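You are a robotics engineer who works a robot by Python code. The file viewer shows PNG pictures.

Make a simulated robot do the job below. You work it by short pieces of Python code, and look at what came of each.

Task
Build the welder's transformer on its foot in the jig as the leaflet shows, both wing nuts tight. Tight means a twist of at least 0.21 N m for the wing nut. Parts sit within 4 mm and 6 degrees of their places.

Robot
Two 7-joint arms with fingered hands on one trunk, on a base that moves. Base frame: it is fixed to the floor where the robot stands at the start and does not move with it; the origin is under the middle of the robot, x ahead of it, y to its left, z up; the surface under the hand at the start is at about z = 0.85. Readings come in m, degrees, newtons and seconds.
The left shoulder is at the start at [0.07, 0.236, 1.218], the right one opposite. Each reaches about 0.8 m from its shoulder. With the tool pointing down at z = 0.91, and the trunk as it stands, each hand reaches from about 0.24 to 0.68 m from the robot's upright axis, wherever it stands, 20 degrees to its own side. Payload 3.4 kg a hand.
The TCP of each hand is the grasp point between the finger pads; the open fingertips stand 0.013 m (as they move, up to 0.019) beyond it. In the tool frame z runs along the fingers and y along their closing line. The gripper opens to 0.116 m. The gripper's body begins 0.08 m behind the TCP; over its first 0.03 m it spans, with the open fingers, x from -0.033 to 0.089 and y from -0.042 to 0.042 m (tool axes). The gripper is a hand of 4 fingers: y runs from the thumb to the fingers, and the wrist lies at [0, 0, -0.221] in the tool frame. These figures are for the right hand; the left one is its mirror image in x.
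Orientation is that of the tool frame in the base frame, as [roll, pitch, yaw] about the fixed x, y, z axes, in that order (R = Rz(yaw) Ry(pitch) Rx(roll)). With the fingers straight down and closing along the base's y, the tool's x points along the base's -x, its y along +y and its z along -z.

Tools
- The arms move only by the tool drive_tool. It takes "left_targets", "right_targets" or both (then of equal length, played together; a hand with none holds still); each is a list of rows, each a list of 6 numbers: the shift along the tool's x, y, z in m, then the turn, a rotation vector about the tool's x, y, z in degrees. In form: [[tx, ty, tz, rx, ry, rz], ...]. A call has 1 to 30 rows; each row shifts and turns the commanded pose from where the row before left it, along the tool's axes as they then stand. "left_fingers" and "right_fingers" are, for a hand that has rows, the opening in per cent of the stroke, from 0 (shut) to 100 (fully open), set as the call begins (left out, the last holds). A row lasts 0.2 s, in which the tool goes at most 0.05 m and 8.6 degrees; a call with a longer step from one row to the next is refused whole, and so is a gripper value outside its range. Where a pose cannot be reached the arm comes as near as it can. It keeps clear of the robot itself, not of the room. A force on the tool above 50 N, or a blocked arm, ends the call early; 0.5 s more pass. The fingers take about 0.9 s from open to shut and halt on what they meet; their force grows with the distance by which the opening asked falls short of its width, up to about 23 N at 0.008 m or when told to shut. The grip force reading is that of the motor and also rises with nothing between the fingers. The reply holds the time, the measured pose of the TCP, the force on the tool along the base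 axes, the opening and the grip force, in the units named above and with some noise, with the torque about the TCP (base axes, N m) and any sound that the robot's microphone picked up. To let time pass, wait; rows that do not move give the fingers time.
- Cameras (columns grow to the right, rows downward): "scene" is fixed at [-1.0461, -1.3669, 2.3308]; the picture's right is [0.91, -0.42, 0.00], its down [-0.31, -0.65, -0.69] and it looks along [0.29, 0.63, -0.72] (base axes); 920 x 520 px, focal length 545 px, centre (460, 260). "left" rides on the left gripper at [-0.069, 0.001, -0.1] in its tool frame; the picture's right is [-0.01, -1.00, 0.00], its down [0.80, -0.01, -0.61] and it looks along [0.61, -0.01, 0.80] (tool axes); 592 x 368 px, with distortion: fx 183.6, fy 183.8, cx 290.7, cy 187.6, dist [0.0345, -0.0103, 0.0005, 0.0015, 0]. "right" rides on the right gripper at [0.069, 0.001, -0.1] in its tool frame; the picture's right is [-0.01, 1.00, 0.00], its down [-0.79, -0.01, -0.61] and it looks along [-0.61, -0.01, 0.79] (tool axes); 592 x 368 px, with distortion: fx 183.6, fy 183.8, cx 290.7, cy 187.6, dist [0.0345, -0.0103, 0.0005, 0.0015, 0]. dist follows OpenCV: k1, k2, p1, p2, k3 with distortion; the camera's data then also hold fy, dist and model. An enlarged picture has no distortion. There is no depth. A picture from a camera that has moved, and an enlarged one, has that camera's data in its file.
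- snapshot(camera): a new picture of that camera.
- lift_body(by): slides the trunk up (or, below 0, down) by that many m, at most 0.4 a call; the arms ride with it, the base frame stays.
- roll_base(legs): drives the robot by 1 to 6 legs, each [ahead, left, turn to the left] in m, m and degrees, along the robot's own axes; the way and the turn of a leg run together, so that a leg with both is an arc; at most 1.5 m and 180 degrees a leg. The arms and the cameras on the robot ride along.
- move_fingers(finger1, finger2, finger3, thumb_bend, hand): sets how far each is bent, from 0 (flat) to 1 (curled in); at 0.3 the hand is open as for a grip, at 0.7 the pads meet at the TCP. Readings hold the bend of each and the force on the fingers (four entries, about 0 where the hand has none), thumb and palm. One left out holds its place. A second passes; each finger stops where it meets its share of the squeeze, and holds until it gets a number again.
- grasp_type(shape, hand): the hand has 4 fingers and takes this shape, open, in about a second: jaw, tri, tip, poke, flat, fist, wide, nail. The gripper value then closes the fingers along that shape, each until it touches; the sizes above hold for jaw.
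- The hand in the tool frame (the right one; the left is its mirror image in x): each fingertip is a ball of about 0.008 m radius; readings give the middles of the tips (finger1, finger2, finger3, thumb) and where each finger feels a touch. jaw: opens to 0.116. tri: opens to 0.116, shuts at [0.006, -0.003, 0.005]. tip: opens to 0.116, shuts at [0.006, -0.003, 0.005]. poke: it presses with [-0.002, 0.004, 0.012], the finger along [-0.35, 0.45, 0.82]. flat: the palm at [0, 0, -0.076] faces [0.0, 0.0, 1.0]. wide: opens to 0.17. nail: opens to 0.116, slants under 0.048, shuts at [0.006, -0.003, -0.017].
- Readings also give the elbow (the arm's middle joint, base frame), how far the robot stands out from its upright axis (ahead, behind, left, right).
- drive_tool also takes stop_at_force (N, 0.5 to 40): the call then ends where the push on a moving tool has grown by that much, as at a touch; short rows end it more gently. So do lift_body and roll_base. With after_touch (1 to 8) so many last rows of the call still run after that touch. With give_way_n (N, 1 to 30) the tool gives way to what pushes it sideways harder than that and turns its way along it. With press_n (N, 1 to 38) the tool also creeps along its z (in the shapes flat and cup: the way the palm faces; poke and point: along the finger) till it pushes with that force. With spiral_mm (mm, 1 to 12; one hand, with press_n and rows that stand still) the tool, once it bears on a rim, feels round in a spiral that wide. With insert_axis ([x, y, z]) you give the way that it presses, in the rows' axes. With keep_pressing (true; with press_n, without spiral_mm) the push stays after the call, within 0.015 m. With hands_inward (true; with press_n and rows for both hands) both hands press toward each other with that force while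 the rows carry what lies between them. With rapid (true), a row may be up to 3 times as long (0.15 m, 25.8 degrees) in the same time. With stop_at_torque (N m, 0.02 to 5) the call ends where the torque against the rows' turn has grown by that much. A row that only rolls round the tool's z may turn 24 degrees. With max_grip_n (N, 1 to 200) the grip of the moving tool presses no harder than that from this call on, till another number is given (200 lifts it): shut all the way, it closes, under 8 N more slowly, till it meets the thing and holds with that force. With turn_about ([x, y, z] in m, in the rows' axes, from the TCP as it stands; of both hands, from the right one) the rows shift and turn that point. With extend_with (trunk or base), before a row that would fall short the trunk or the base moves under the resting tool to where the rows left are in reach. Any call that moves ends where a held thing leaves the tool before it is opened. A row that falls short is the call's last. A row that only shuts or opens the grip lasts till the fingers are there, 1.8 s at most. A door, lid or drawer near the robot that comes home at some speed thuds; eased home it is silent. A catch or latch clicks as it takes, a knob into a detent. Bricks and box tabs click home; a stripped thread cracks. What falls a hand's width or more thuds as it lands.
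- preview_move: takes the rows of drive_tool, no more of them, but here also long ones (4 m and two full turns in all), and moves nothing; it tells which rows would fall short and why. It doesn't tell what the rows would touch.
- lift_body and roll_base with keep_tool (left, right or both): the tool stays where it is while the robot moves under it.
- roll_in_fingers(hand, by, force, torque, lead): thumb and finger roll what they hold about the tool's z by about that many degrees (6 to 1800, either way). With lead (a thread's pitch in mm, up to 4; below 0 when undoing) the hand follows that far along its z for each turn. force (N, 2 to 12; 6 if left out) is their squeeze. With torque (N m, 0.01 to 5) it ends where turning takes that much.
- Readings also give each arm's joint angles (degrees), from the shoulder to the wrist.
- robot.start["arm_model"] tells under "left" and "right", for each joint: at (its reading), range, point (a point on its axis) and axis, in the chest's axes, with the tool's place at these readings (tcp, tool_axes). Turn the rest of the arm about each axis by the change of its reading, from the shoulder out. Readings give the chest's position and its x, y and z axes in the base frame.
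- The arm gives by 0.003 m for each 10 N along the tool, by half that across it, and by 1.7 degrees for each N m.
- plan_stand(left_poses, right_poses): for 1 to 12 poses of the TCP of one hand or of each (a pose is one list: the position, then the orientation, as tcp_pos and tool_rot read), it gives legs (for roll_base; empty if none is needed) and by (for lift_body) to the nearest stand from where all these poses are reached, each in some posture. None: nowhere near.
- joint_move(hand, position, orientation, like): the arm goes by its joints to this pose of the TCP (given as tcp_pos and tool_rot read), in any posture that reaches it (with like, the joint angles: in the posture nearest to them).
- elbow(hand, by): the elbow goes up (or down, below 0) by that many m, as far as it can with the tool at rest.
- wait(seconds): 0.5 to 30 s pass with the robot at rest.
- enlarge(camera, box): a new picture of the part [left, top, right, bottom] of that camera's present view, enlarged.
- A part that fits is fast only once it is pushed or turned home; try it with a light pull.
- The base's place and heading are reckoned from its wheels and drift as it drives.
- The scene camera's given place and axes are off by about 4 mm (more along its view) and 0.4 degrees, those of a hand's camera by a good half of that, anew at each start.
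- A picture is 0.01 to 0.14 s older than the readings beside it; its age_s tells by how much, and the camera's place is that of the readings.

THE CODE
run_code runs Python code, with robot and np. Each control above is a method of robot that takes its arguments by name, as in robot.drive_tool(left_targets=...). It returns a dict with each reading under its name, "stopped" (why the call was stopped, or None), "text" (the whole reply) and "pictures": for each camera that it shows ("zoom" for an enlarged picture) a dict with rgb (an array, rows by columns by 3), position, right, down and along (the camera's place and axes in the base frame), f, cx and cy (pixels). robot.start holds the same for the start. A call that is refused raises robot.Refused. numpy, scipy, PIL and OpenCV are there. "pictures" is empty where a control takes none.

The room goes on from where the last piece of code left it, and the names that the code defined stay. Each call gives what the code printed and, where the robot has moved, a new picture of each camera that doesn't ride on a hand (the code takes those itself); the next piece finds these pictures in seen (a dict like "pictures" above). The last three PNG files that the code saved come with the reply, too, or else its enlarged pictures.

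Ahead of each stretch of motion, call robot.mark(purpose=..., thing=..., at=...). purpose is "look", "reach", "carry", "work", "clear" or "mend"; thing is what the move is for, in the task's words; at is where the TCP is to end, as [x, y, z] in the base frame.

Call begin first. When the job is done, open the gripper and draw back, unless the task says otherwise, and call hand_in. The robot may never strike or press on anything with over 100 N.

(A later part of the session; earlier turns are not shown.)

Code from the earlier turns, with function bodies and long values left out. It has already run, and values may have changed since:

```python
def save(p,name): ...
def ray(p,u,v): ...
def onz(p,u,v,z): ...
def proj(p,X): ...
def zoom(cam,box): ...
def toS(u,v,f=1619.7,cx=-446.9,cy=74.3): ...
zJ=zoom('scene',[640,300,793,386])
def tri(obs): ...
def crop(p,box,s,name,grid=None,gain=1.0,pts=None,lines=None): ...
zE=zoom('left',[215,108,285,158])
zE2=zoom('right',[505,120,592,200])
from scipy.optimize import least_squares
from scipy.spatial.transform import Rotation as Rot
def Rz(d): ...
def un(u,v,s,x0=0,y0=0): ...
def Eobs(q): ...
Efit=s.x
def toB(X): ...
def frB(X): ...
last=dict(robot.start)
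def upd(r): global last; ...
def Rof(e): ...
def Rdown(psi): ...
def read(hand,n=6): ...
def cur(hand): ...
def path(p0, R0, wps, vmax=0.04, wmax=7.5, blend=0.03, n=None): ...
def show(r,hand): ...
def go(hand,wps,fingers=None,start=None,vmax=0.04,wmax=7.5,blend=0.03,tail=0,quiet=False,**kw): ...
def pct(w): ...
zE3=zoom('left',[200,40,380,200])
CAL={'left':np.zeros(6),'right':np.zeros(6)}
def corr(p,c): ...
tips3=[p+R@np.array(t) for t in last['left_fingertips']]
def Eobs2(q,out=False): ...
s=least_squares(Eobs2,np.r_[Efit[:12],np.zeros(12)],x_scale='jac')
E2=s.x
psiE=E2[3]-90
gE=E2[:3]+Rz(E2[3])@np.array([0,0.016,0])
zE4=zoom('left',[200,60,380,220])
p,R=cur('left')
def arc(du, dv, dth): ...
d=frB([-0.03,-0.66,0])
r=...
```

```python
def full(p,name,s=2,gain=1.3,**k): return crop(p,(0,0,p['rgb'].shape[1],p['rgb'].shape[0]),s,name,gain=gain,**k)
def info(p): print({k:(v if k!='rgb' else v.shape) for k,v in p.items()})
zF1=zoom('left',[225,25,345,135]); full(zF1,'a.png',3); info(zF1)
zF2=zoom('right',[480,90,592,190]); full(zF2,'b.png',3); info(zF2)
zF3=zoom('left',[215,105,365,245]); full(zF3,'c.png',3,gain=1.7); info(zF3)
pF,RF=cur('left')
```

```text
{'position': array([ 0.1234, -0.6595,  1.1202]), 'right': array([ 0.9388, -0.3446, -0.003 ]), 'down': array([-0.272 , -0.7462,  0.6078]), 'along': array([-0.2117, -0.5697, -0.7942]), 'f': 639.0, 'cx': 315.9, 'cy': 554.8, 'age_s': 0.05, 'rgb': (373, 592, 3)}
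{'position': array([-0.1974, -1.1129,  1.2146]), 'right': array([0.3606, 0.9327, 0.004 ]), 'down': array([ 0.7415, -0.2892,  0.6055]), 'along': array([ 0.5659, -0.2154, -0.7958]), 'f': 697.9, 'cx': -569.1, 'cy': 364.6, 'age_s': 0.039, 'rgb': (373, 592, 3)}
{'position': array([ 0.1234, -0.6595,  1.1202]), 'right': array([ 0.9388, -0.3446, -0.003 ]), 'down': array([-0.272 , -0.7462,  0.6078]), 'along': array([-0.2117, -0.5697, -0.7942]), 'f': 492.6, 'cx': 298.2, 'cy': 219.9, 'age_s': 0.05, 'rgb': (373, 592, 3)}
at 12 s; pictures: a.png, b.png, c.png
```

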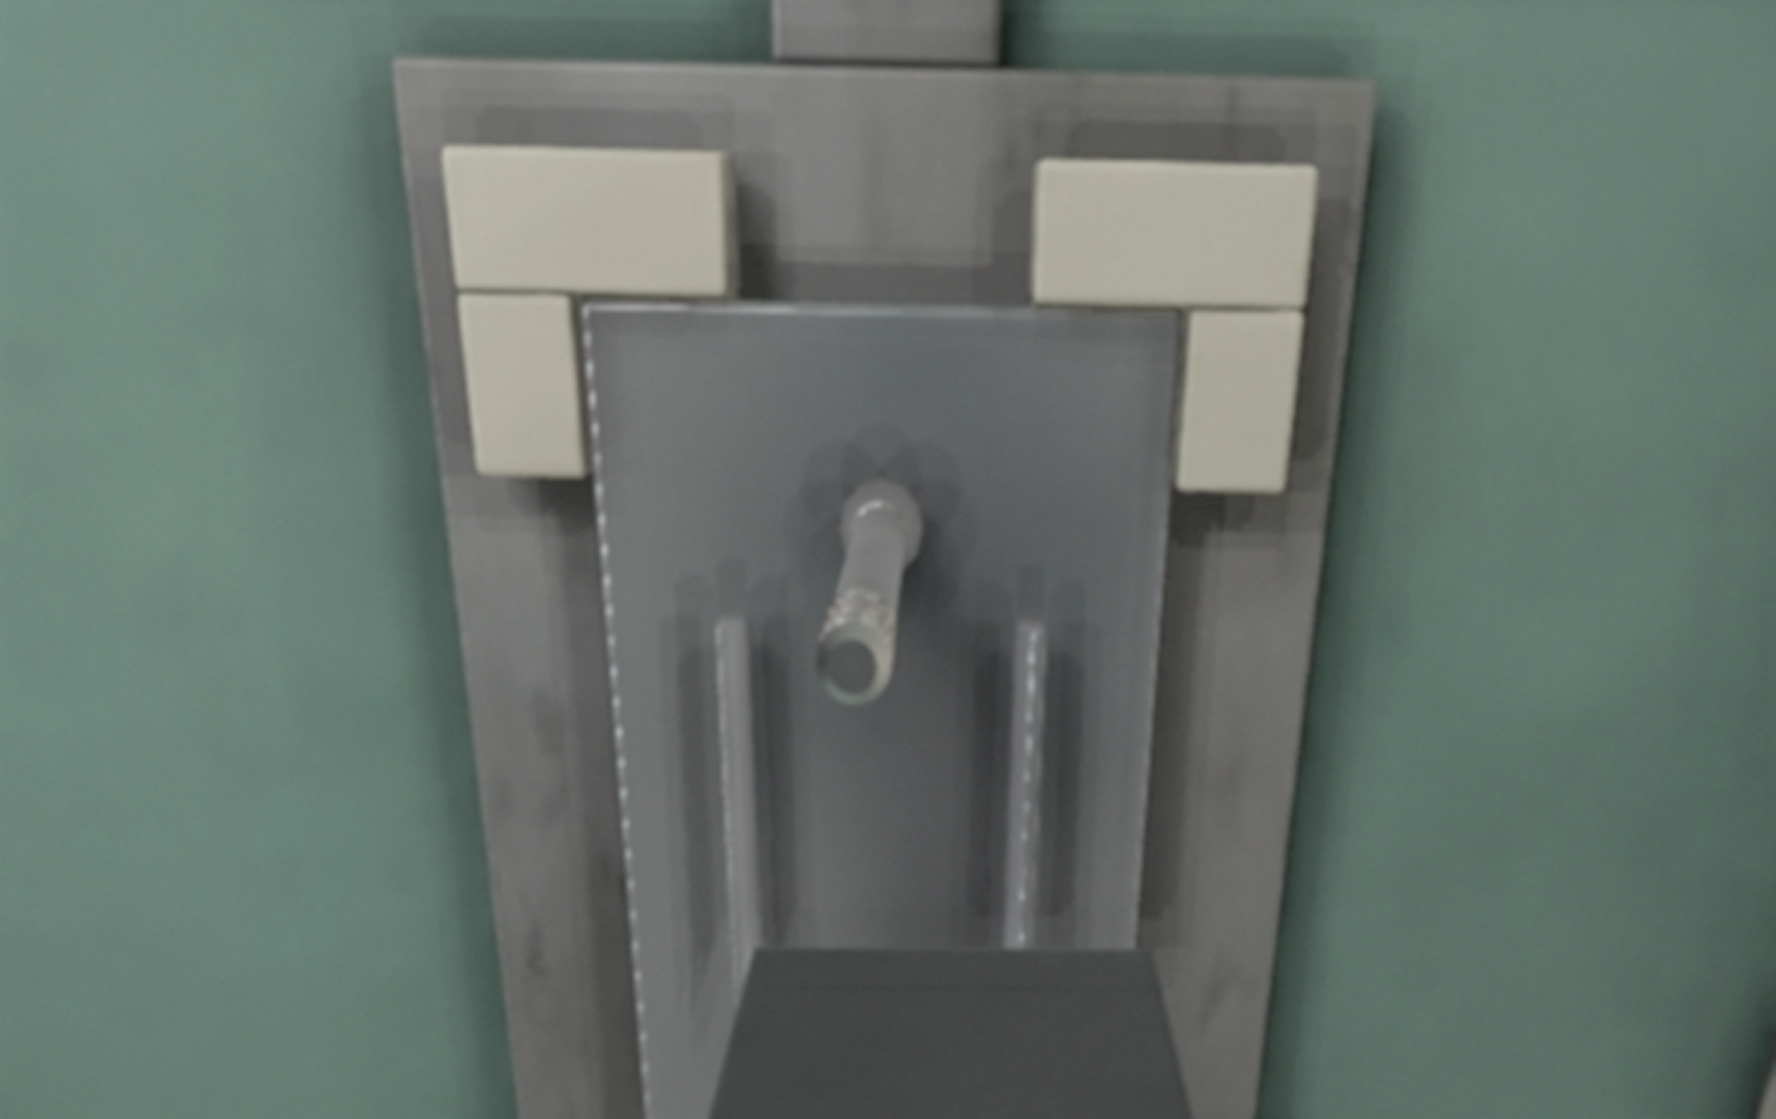

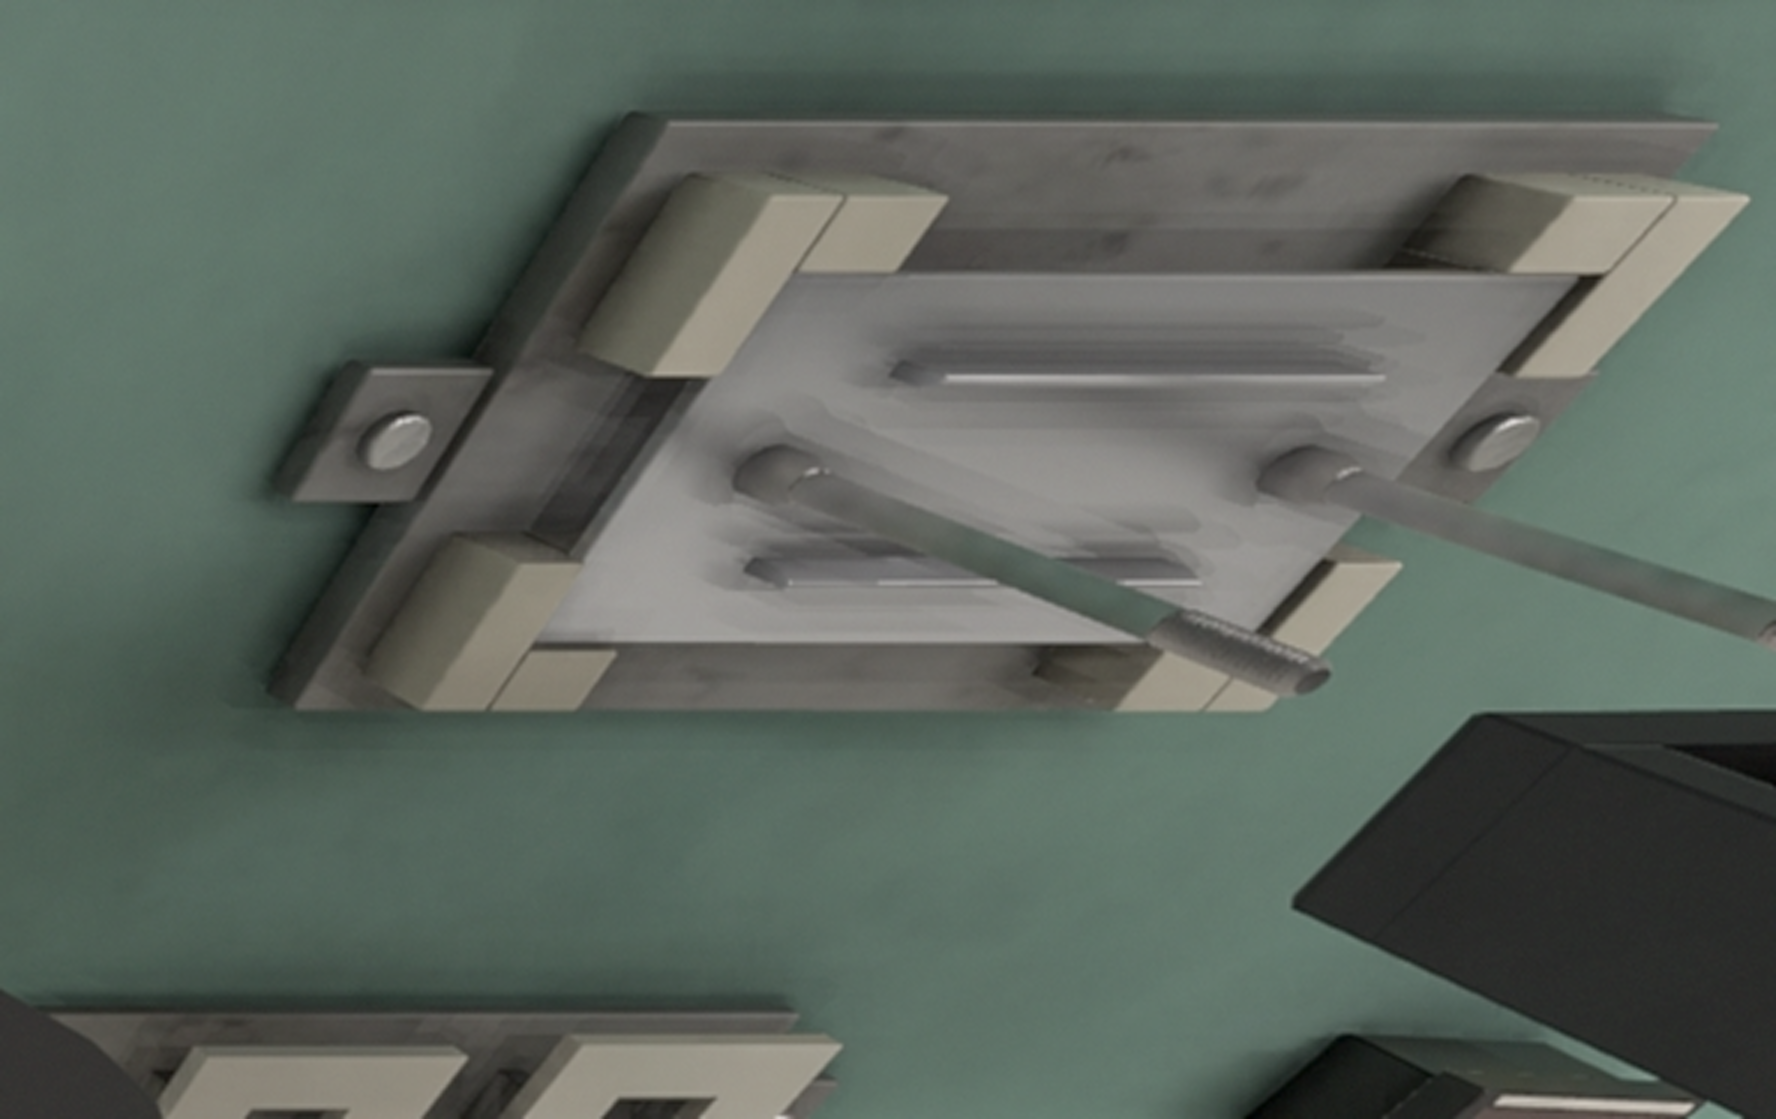

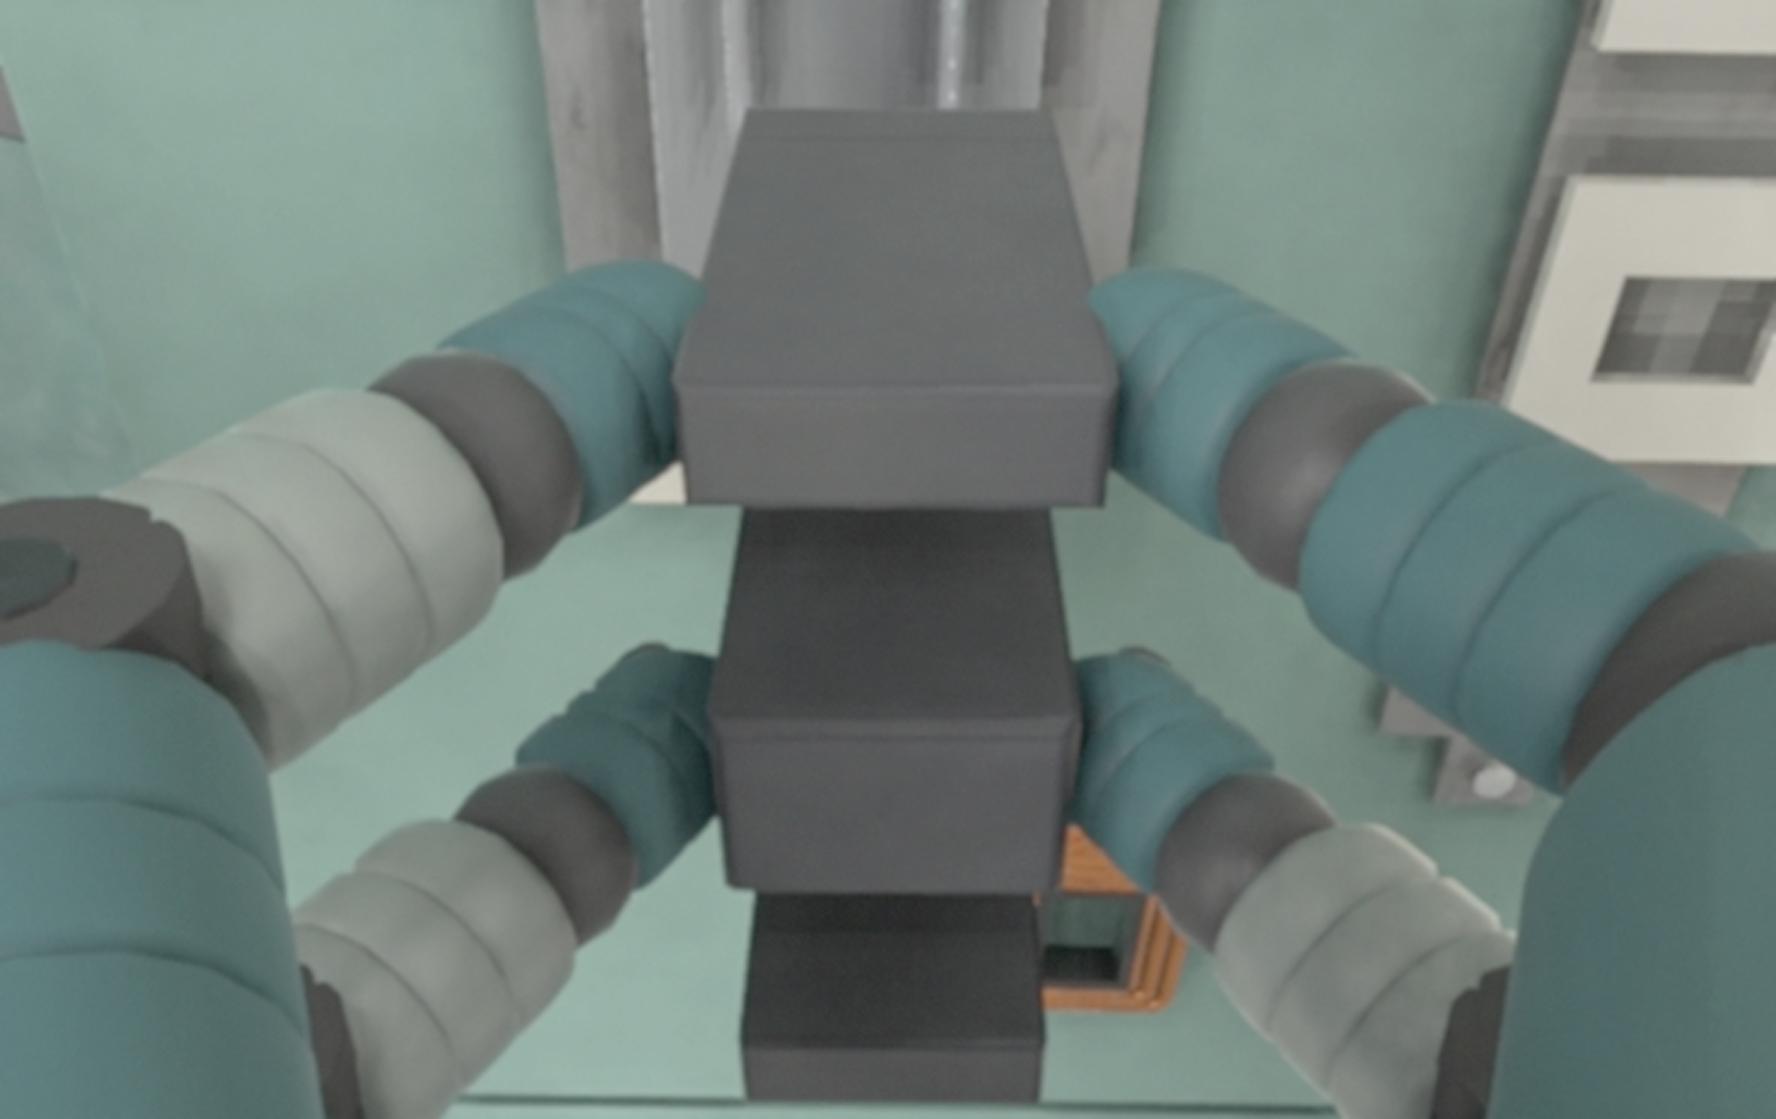

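```python
sgC=np.array([.002]*3+[.2]*3)
def Jobs(q):
    x,y,yaw,Pa,Pb,Pz,Ba,Bb,Bi,Bs,Bz,Fa,Fb,Fz,Ra,Rb,Rzz,Sb,Sz,da,db,dyaw=q[:22]
    cl=CAL['left']+q[22:28]; cr=CAL['right']+q[28:34]; sx,sy,sz,syaw=q[34:38]
    J=lambda a,b,z:np.array([a,b,z]); F=lambda a,b,z:Rz(dyaw)@np.array([a,b,z])+[da,db,0]
    A=[(J(-Pa,Pb,Pz),394,59),(J(Pa,Pb,Pz),1374,81),(J(-Ba,Bb,Bz),443,146),(J(Ba,Bb,Bz),1317,165),(J(-Bi,Bb,Bz),725,152),(J(Bi,Bb,Bz),1039,159),(J(-Ba,Bs,Bz),477,475),(J(Ba,Bs,Bz),1284,492),
       (F(-Fa,Fb,Fz),583,304),(F(Fa,Fb,Fz),1178,312),(F(-Ra,Rb,Rzz),722,625),(F(Ra,Rb,Rzz),1034,627),(F(0,Sb,Sz),848,668)]
    B=[(J(-Pa,-Pb,Pz),668,121),(J(-Pa,Pb,Pz),1720,125),(J(Pa,-Pb,Pz),294,709),(J(-Pa,-Pb,0),630,111),(J(Pa,-Pb,0),265,690),(J(-Ba,-Bb,Bz),773,195),(J(-Ba,Bb,Bz),1750,198),(J(Ba,-Bb,Bz),423,711),(J(Ba,Bb,Bz),1265,710),
       (J(-Bi,-Bb,Bz),648,376),(J(Bi,-Bb,Bz),522,563),(J(-Bi,Bb,Bz),1587,376),(J(Bi,Bb,Bz),1402,563),(J(-Ba,-Bs,Bz),949,196),(J(-Ba,Bs,Bz),1575,197),(J(Ba,-Bs,Bz),577,710),(J(Ba,Bs,Bz),1114,710),
       (F(-Fa,Fb,Fz),1582,276),(F(-Ra,-Rb,Rzz),946,378),(F(-Ra,Rb,Rzz),1386,378),(F(Ra,-Rb,Rzz),788,583),(F(Ra,Rb,Rzz),1202,582),(F(0,-Sb,Sz),1312,681)]
    S=[(J(-Pa,Pb,Pz),60,212),(J(-Pa,-Pb,Pz),380,985),(J(Pa,-Pb,Pz),953,947),(J(-Ba,Bb,Bz),132,192),(J(Ba,Bb,Bz),598,167),(J(-Ba,-Bb,Bz),427,895),(J(Ba,-Bb,Bz),923,866),(J(-Bi,-Bb,Bz),585,884),(J(Bi,-Bb,Bz),765,876),
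       (F(0,Sb,Sz),560,52),(F(0,-Sb,Sz),752,463),(F(-Ra,Rb,Rzz),359,347),(F(-Ra,-Rb,Rzz),505,672),(F(Ra,Rb,Rzz),549,339),(F(Ra,-Rb,Rzz),697,660)]
    res=[];W=lambda X:Rz(yaw)@X+[x,y,0.85]
    pl,pr=corr(zF1,cl),corr(zF2,cr)
    for p,O in ((pl,A),(pr,B)):
        for X,u,v in O: res+=list(proj(p,W(X))[0]-un(u,v,3))
    for X,u,v in S: res+=list(proj(zJ,Rz(syaw)@X+[sx,sy,sz])[0]-un(u,v,3,150,60))
    def line(p,X1,X2,uv):
        a,b=proj(p,[W(X1),W(X2)]);d=(b-a)/np.linalg.norm(b-a);e=np.array(uv)-a;return d[0]*e[1]-d[1]*e[0]
    res+=[line(pr,F(-Fa,-Fb,Fz),F(-Fa,Fb,Fz),un(1000,275,3)),line(pr,F(Fa,-Fb,Fz),F(Fa,Fb,Fz),un(800,642,3)),line(pr,F(-Fa,-Fb,Fz),F(Fa,-Fb,Fz),un(640,480,3)),
          line(pl,F(-Fa,-Fb,Fz),F(-Fa,Fb,Fz),un(640,1100,3)),line(pl,F(Fa,-Fb,Fz),F(Fa,Fb,Fz),un(1137,940,3))]
    return np.r_[res,q[22:28]/sgC*3,q[28:34]/sgC,(sz-.85)/.01]
q0=np.r_[.091,-.74,-21,.055,.09,.006,.045,.08,.017,.05,.02,.033,.065,.016,.017,.032,.024,.045,.095,0,0,0,np.zeros(12),.091,-.74,.85,-21]
s=least_squares(Jobs,q0,x_scale='jac'); Jf=s.x
print(dict(zip('x,y,yaw,Pa,Pb,Pz,Ba,Bb,Bi,Bs,Bz,Fa,Fb,Fz,Ra,Rb,Rzz,Sb,Sz,da,db,dyaw'.split(','),np.round(Jf[:22],4).tolist())));print(Jf[22:28],Jf[28:34],Jf[34:],np.abs(s.fun).max(),s.fun.std())
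def Hobs(q):
    x,y,z,yaw,L,T,H1,Y,C,Wo,H,c=E2[:12];l=L/2;t=T/2
    Rm=Rz(q[3])@Rof([q[4],q[5],0]); W=lambda X:Rm@np.array(X)+q[:3]
    A=[((-t,l,0),748,109),((t,l,0),1052,111),((-t,l,H1),674,372),((t,l,H1),1119,376),((-t+c,Wo+c,H),692,503),((t-c,Wo+c,H),1098,507),((-t,C,H1),711,713),((t,C,H1),1082,716),((-t+c,-C+c,H),733,887),((t-c,-C+c,H),1056,892),((-t+c,-l+c,H),748,1101),((t-c,-l+c,H),1036,1104)]
    A2=[((-t,l,0),755,949),((t,l,0),1150,950)]
    B=[((-t,-l,0),1476,715),((t,-l,0),1292,906),((-t,-l,Y),1575,746),((t,-l,Y),1382,942)]
    res=[]
    for p,O,w in ((corr(zF3,CAL['left']+Jf[22:28]),A,1),(corr(zF1,CAL['left']+Jf[22:28]),A2,1),(corr(zF2,CAL['right']+Jf[28:34]),B,.0)):
        for X,u,v in O: res+=list(w*(proj(p,W(X))[0]-un(u,v,3)))
    print_=[(proj(corr(zF2,CAL['right']+Jf[28:34]),W(X))[0]-un(u,v,3)) for X,u,v in B]
    Hobs.r=print_
    return np.array(res)
s=least_squares(Hobs,[.094,-.738,.97,-21,0,0],x_scale='jac'); Hf=s.x; print(Hf,np.abs(s.fun).max(),s.fun.std(),Hobs.r)
print('core in tool',RF.T@(Hf[:3]-pF))
footC=Rz(Jf[2])@np.array([Jf[19],Jf[20],Jf[13]])+[Jf[0],Jf[1],.85]; footYaw=Jf[2]+Jf[21]; print(footC,footYaw,toB(footC-Hf[:3]))
```

```text
{'x': 0.0887, 'y': -0.7249, 'yaw': -21.1926, 'Pa': 0.0515, 'Pb': 0.0845, 'Pz': 0.0072, 'Ba': 0.0442, 'Bb': 0.0771, 'Bi': 0.0161, 'Bs': 0.049, 'Bz': 0.0224, 'Fa': 0.0318, 'Fb': 0.0645, 'Fz': 0.0205, 'Ra': 0.0175, 'Rb': 0.0357, 'Rzz': 0.0283, 'Sb': 0.0448, 'Sz': 0.1012, 'da': -0.0002, 'db': 0.0001, 'dyaw': 0.0916}
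[ 0.0001 -0.      0.      0.0091  0.013  -0.0036] [ 0.0001 -0.0008 -0.0005 -0.0137 -0.051  -0.0351] [  0.0836  -0.7432   0.8496 -21.1004] 1.9412353080407039 0.5265935880068789
[  0.0934  -0.7373   0.9724 -20.4621   0.6613  -0.0813] 2.8061783559614355 1.1288489683106284 [array([ 6.0367, -0.2104]), array([2.2548, 0.8875]), array([1.1189, 0.0774]), array([-3.0542,  0.4441])]
core in tool [0.0149 0.001  0.048 ]
[ 0.0885 -0.7248  0.8705] -21.101026816058315 [-0.0091  0.0099 -0.1019]
at 12 s; pictures: none, as the robot has not moved
```

```python
CAL['left']=CAL['left']+Jf[22:28]; CAL['right']=CAL['right']+Jf[28:34]
Rcore=Rz(Hf[3])@Rof([Hf[4]*.7,Hf[5],0])
Rct=RF.T@Rcore; pct_=np.array([0.0153,0.001,0.049])
def tool_for(Xobj,Robj,pin,Rin):
    Rt=Robj@Rin.T; return np.array(Xobj)-Rt@pin,Rt
pt,Rt=tool_for([footC[0],footC[1],0.957],Rz(footYaw),pct_,Rct)
print(pt,Rot.from_matrix(Rt).as_euler('xyz',degrees=True))
r=go('left',[(pt,Rt)],vmax=0.015)
p,R=cur('left'); print('err',toB(p+R@pct_-[footC[0],footC[1],0.957]))
def boxlines(c,R,hx,hy,z0,z1):
    P=[c+R@np.array([sx*hx,sy*hy,z]) for z in(z0,z1) for sx,sy in((1,1),(1,-1),(-1,-1),(-1,1))]
    return [(P[i],P[j]) for i,j in[(0,1),(1,2),(2,3),(3,0),(4,5),(5,6),(6,7),(7,4),(0,4),(1,5),(2,6),(3,7)]]
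def footlines():
    R=Rz(footYaw);c=footC
    L=boxlines(c,R,Jf[11],Jf[12],0,0)[:4]
    for s_ in(1,-1):
        L.append((c+R@[s_*Jf[14],-Jf[15],.0078],c+R@[s_*Jf[14],Jf[15],.0078])); L.append((c+R@[0,s_*.0448,0],c+R@[0,s_*.0448,.0807]))
    return L
z=corr(zoom('left',[215,45,365,185]),CAL['left']); full(z,'a.png',3,lines=footlines()+boxlines(p+R@pct_,R@Rct,.01475,.0399,0,.0545))
z2=corr(zoom('right',[500,100,592,190]),CAL['right']); full(z2,'b.png',2,lines=footlines()+boxlines(p+R@pct_,R@Rct,.01475,.0399,0,.0545))
```

```text
[ 0.0953 -0.7105  1.0058] [ 179.8206   -0.5632 -111.3388]
stopped: None t 13.2
  left_tcp_pos [0.0961, -0.7082, 1.006]
  left_tool_rot [179.8, -0.6, -111.1]
  left_wrist_force [0.1, 0.3, -3.1]
  left_wrist_torque [0.05, -0.04, -0.02]
  left_grip_width 0.0263
  left_grip_force 23.3
  left_bend [0.62, 0.62, 0.62, 0.61]
  left_finger forces [22.1, 19.9, 19.8, 0.0, 22.2, 0.0]
  left_fingertips [[-0.0195, 0.0189, 0.0045], [0.0191, 0.0198, 0.0037], [0.0193, -0.0203, 0.0046], [-0.0194, -0.0191, 0.0038]]
  left_touch [[-0.0191, 0.0151, 0.0037], [0.0183, 0.0152, 0.0034], [0.0187, -0.0155, 0.0041], [-0.0193, -0.0156, 0.0041]]
  left_joint angles [90.6, 26.0, -88.7, 112.9, -88.8, 90.6, 86.5]
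  {"left joints allow a turn about the tool's z of": [250.0, -80.0], 'robot x, y, heading': [-0.2648, -0.5989, -20.7], 'chest position': [-0.2611, -0.6026, 1.217]}
err [-0.0001  0.0024  0.0002]
at 13 s; pictures: scene, a.png, b.png
```

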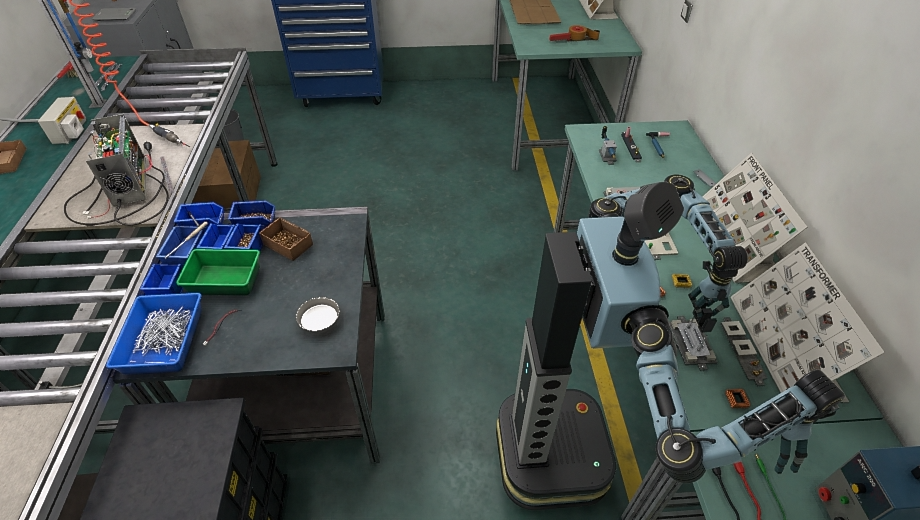

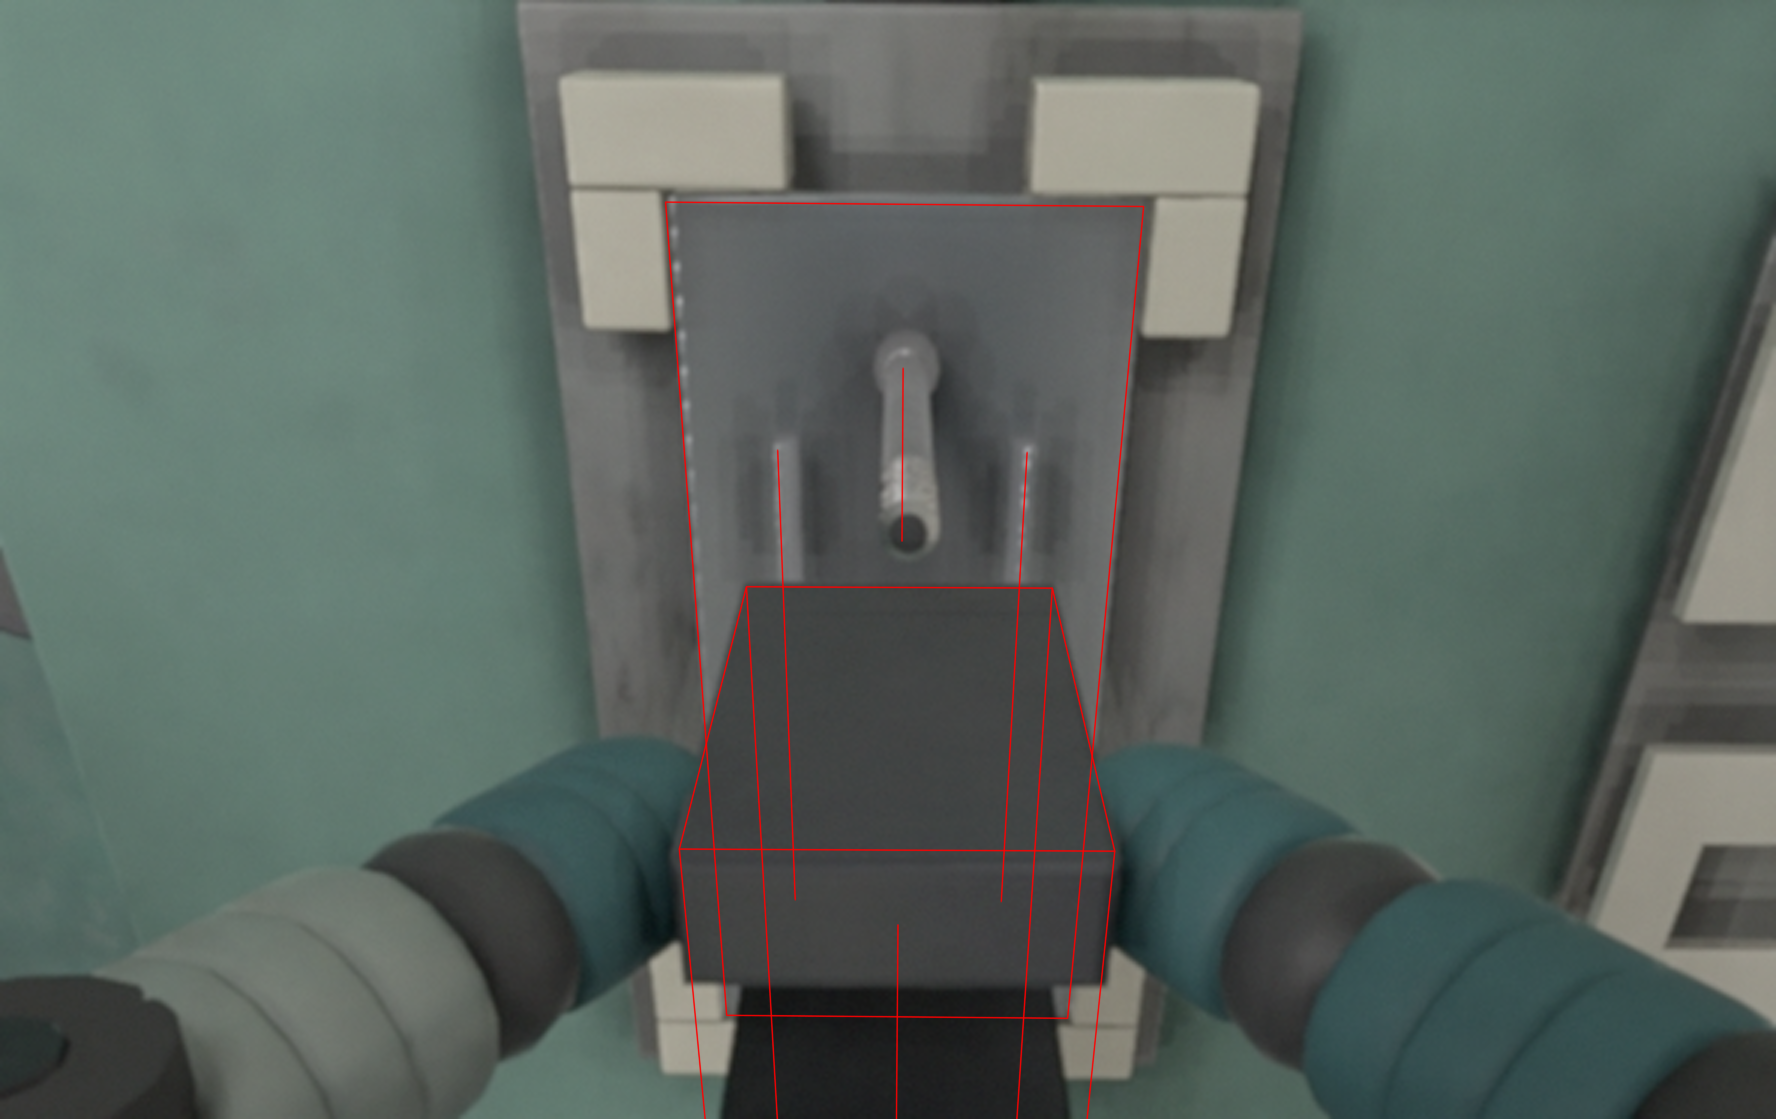

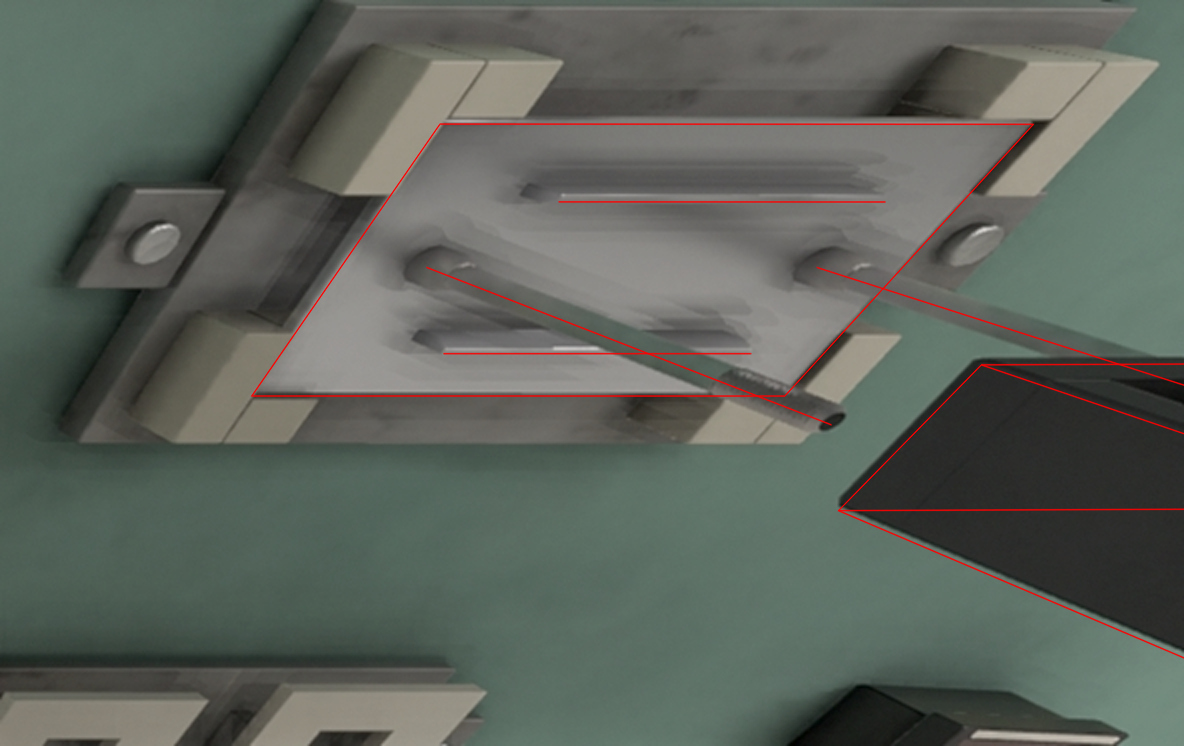

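```python
JP=dict(zip('x,y,yaw,Pa,Pb,Pz,Ba,Bb,Bi,Bs,Bz,Fa,Fb,Fz,Ra,Rb,Rzz,Sb,Sz,da,db,dyaw'.split(','),Jf[:22]))
globals().update({k:v for k,v in JP.items() if k[0].isupper()})
def fitpts(p,O,x0,s=3,free=(0,1,2,3),off=(0,0)):
    # O: [(local xyz,u,v)], x0: x,y,z,yaw,roll,pitch
    x0=np.r_[x0,np.zeros(6-len(x0))].astype(float);free=list(free)
    def f(q):
        x=x0.copy();x[free]=q;Rm=Rz(x[3])@Rof([x[4],x[5],0])
        return (proj(p,[Rm@np.array(X)+x[:3] for X,u,v in O])-np.array([un(u,v,s,*off) for X,u,v in O])).ravel()
    r=least_squares(f,x0[free],x_scale='jac');x=x0.copy();x[free]=r.x
    print('fit',x,'rms px %.2f max %.2f'%(r.fun.std(),np.abs(r.fun).max()));return x
O=[((-Ba,Bb,Bz),560,76),((Ba,Bb,Bz),1260,85),((-Bi,Bb,Bz),783,76),((Bi,Bb,Bz),1035,80),((-Ba,Bs,Bz),585,328),((Ba,Bs,Bz),1229,337),((-Ba,-Bb,Bz),661,1074),((Ba,-Bb,Bz),1133,1078),((0,Sb,Sz),908,535),((-Fa,Fb,Fz),671,193),((Fa,Fb,Fz),1143,197)]
jx=fitpts(z,O,[Jf[0],Jf[1],.85,Jf[2]])
jx6=fitpts(z,O,[Jf[0],Jf[1],.85,Jf[2]],free=range(6))
p,R=cur('left'); print('cam in tool',R.T@(z['position']-p), RF.T@(corr(zF1,CAL['left'])['position']-pF))
print('err',toB(p+R@pct_-jx[:3]), Rot.from_matrix(R@Rct).as_euler('xyz',degrees=True))
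print('stud to core',toB(onz(z,*un(908,535,3),0.951)-onz(z,*un(900,585,3),(p+R@pct_)[2])))
```

```text
fit [  0.0892  -0.7241   0.8506 -21.2343   0.       0.    ] rms px 0.71 max 1.80
fit [  0.0891  -0.724    0.8506 -21.2425   0.0193   0.1087] rms px 0.71 max 1.74
cam in tool [-0.0702  0.0016 -0.0981] [-0.0702  0.0016 -0.0986]
err [-0.0004  0.0015  0.1066] [ -0.0367   0.0207 -20.8625]
stud to core [ 0.0007  0.0029 -0.0062]
at 13 s; pictures: none, as the robot has not moved
```

```python
p,R=cur('left')
R1=Rz(-0.3)@R; d=frB([0.0005,-0.0018,0])
r=go('left',[(p+d+[0,0,-0.002],R1),(p+d+[0,0,-0.074],R1)],vmax=0.012,blend=0.001,stop_at_force=5)
p,R=cur('left')
z=corr(zoom('left',[215,45,365,185]),CAL['left']); full(z,'a.png',3,lines=footlines()[:4])
z2=corr(zoom('right',[500,100,592,190]),CAL['right']); full(z2,'b.png',2)
```

```text
stopped: None t 17.4
  left_tcp_pos [0.0951, -0.7124, 0.9326]
  left_tool_rot [179.8, -0.4, -111.6]
  left_wrist_force [-0.5, 0.9, -3.5]
  left_wrist_torque [0.08, 0.0, -0.02]
  left_grip_width 0.0263
  left_grip_force 23.0
  left_bend [0.62, 0.62, 0.62, 0.61]
  left_finger forces [21.8, 20.5, 20.7, 0.0, 21.5, 0.0]
  left_fingertips [[-0.0195, 0.0189, 0.0045], [0.0191, 0.0198, 0.0037], [0.0193, -0.0203, 0.0046], [-0.0194, -0.0191, 0.0038]]
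  left_touch [[-0.0192, 0.0149, 0.0038], [0.0188, 0.0153, 0.004], [0.0182, -0.0147, 0.0043], [-0.0185, -0.0151, 0.0047]]
  left_joint angles [83.9, 24.7, -95.4, 110.7, -97.8, 84.1, 85.7]
  {"left joints allow a turn about the tool's z of": [250.0, -100.0], 'robot x, y, heading': [-0.2648, -0.5989, -20.7], 'chest position': [-0.2611, -0.6026, 1.217]}
at 17 s; pictures: scene, a.png, b.png
```

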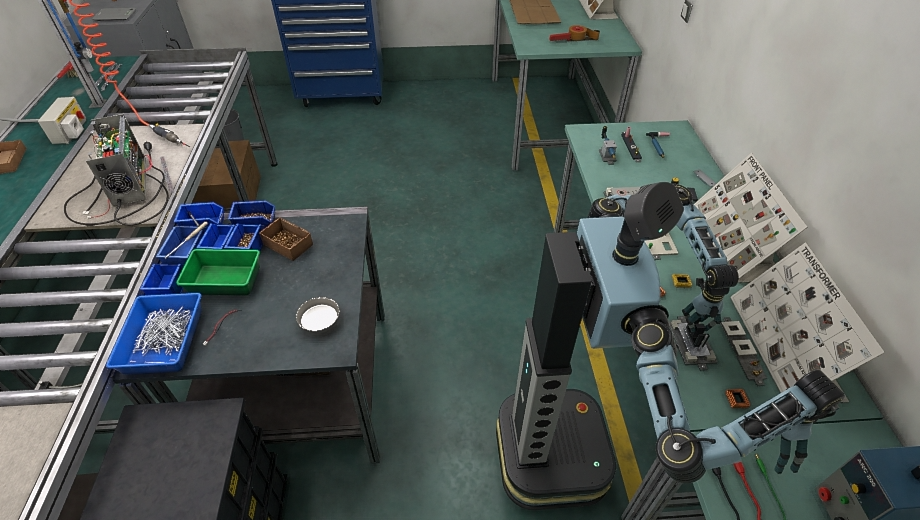

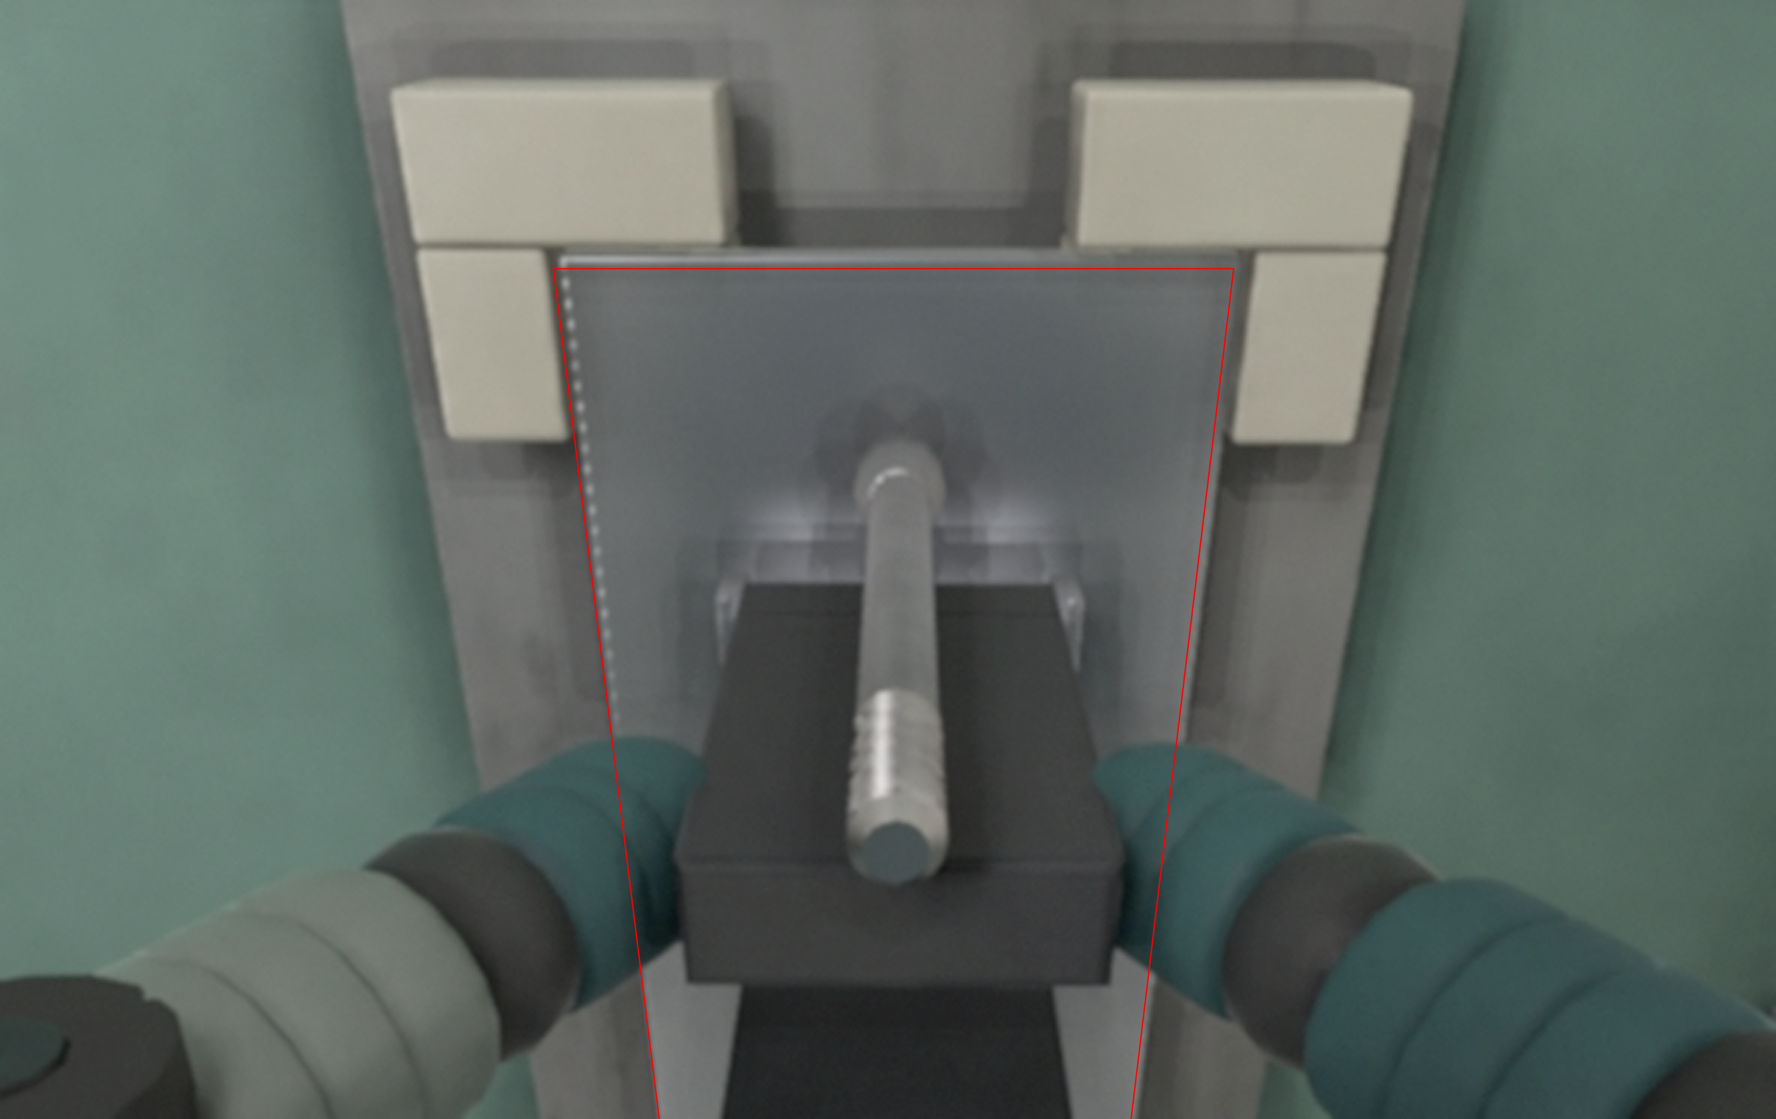

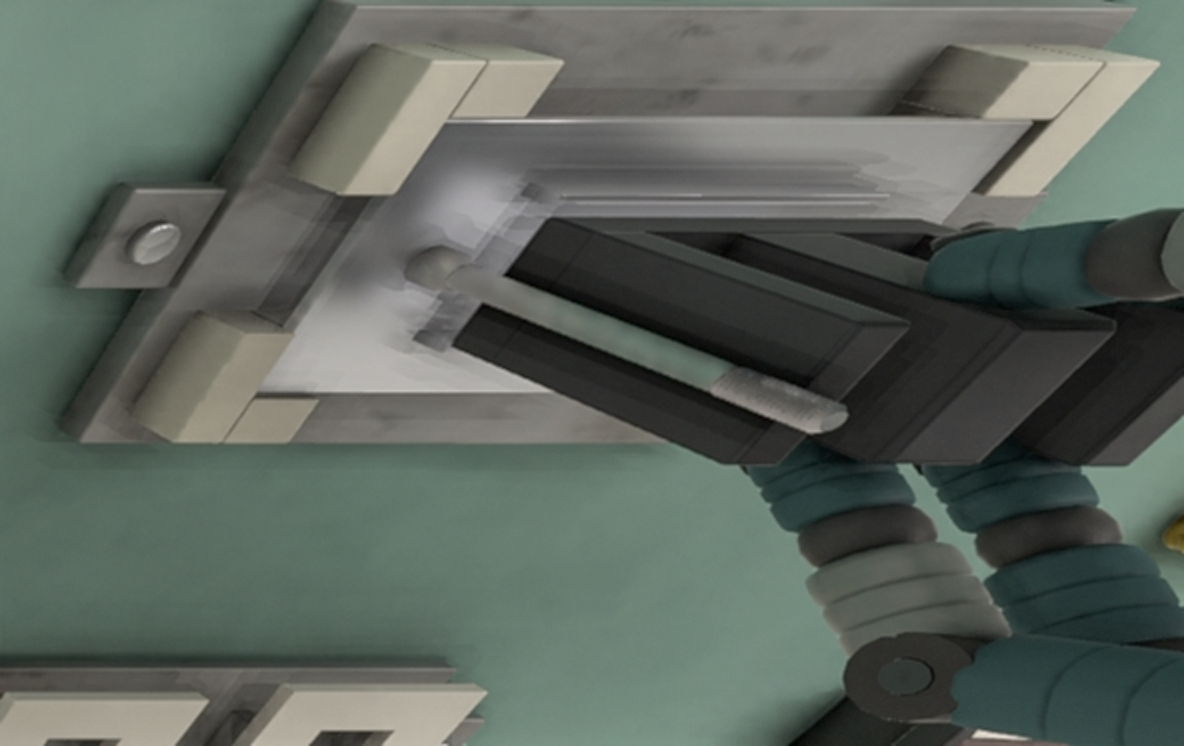

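```python
O=[((-Ba,Bb,Bz),391,92),((Ba,Bb,Bz),1413,94),((-Bi,Bb,Bz),713,92),((Bi,Bb,Bz),1088,93),((-Ba,Bs,Bz),447,439),((Ba,Bs,Bz),1352,442),((0,Sb,Sz),895,853),((-Fa,Fb,Fz),561,259),((Fa,Fb,Fz),1238,262)]
jx=fitpts(z,O,[Jf[0],Jf[1],.85,Jf[2]])
e=toB(p+R@pct_-jx[:3]); print('err',e, Rot.from_matrix(R@Rct).as_euler('xyz',degrees=True))
d=-frB([e[0]*.5,np.clip(e[1],-.001,.001)*.7,0])
r=go('left',[(p+d+[0,0,-0.003],R),(p+d+[0,0,-0.018],R)],vmax=0.003,blend=0.001,stop_at_force=6)
p,R=cur('left'); print('bottom z',(p+R@pct_))
z=corr(zoom('left',[215,45,365,185]),CAL['left']); full(z,'a.png',2)
z2=corr(zoom('right',[500,100,592,190]),CAL['right']); full(z2,'b.png',2,gain=1.6)
```

```text
fit [  0.0894  -0.7242   0.8502 -21.2367   0.       0.    ] rms px 0.70 max 1.55
err [-0.0002 -0.0026  0.0335] [  0.1633   0.0199 -21.3624]
stopped: stopped in row 7 (left hand): the force on the tool changed by as much as was asked; the commanded pose now lies on the row's line, as far along as the tool got t 19.4
  left_tcp_pos [0.0968, -0.7107, 0.9203]
  left_tool_rot [179.8, -0.4, -111.6]
  left_wrist_force [0.3, -0.2, -3.1]
  left_wrist_torque [0.05, 0.01, -0.01]
  left_grip_width 0.0265
  left_grip_force 22.7
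  left_bend [0.62, 0.62, 0.62, 0.61]
  left_finger forces [22.1, 21.3, 21.7, 0.0, 21.9, 0.0]
  left_fingertips [[-0.0195, 0.0189, 0.0045], [0.0191, 0.0198, 0.0037], [0.0193, -0.0203, 0.0046], [-0.0195, -0.0195, 0.0043]]
  left_touch [[-0.0194, 0.0148, 0.0041], [0.0191, 0.0152, 0.0035], [0.0193, -0.0147, 0.0044], [-0.0194, -0.015, 0.004]]
  left_joint angles [82.8, 24.8, -96.3, 110.3, -99.2, 83.1, 85.5]
  {"left joints allow a turn about the tool's z of": [250.0, -90.0], 'robot x, y, heading': [-0.2648, -0.5989, -20.7], 'chest position': [-0.2611, -0.6026, 1.2169], 'stopped in row 7 (left hand)': "the force on the tool changed by as much as was asked; the commanded pose now lies on the row's line, as far along as the tool got"}
bottom z [ 0.09   -0.7248  0.8714]
at 19 s; pictures: scene, a.png, b.png
```

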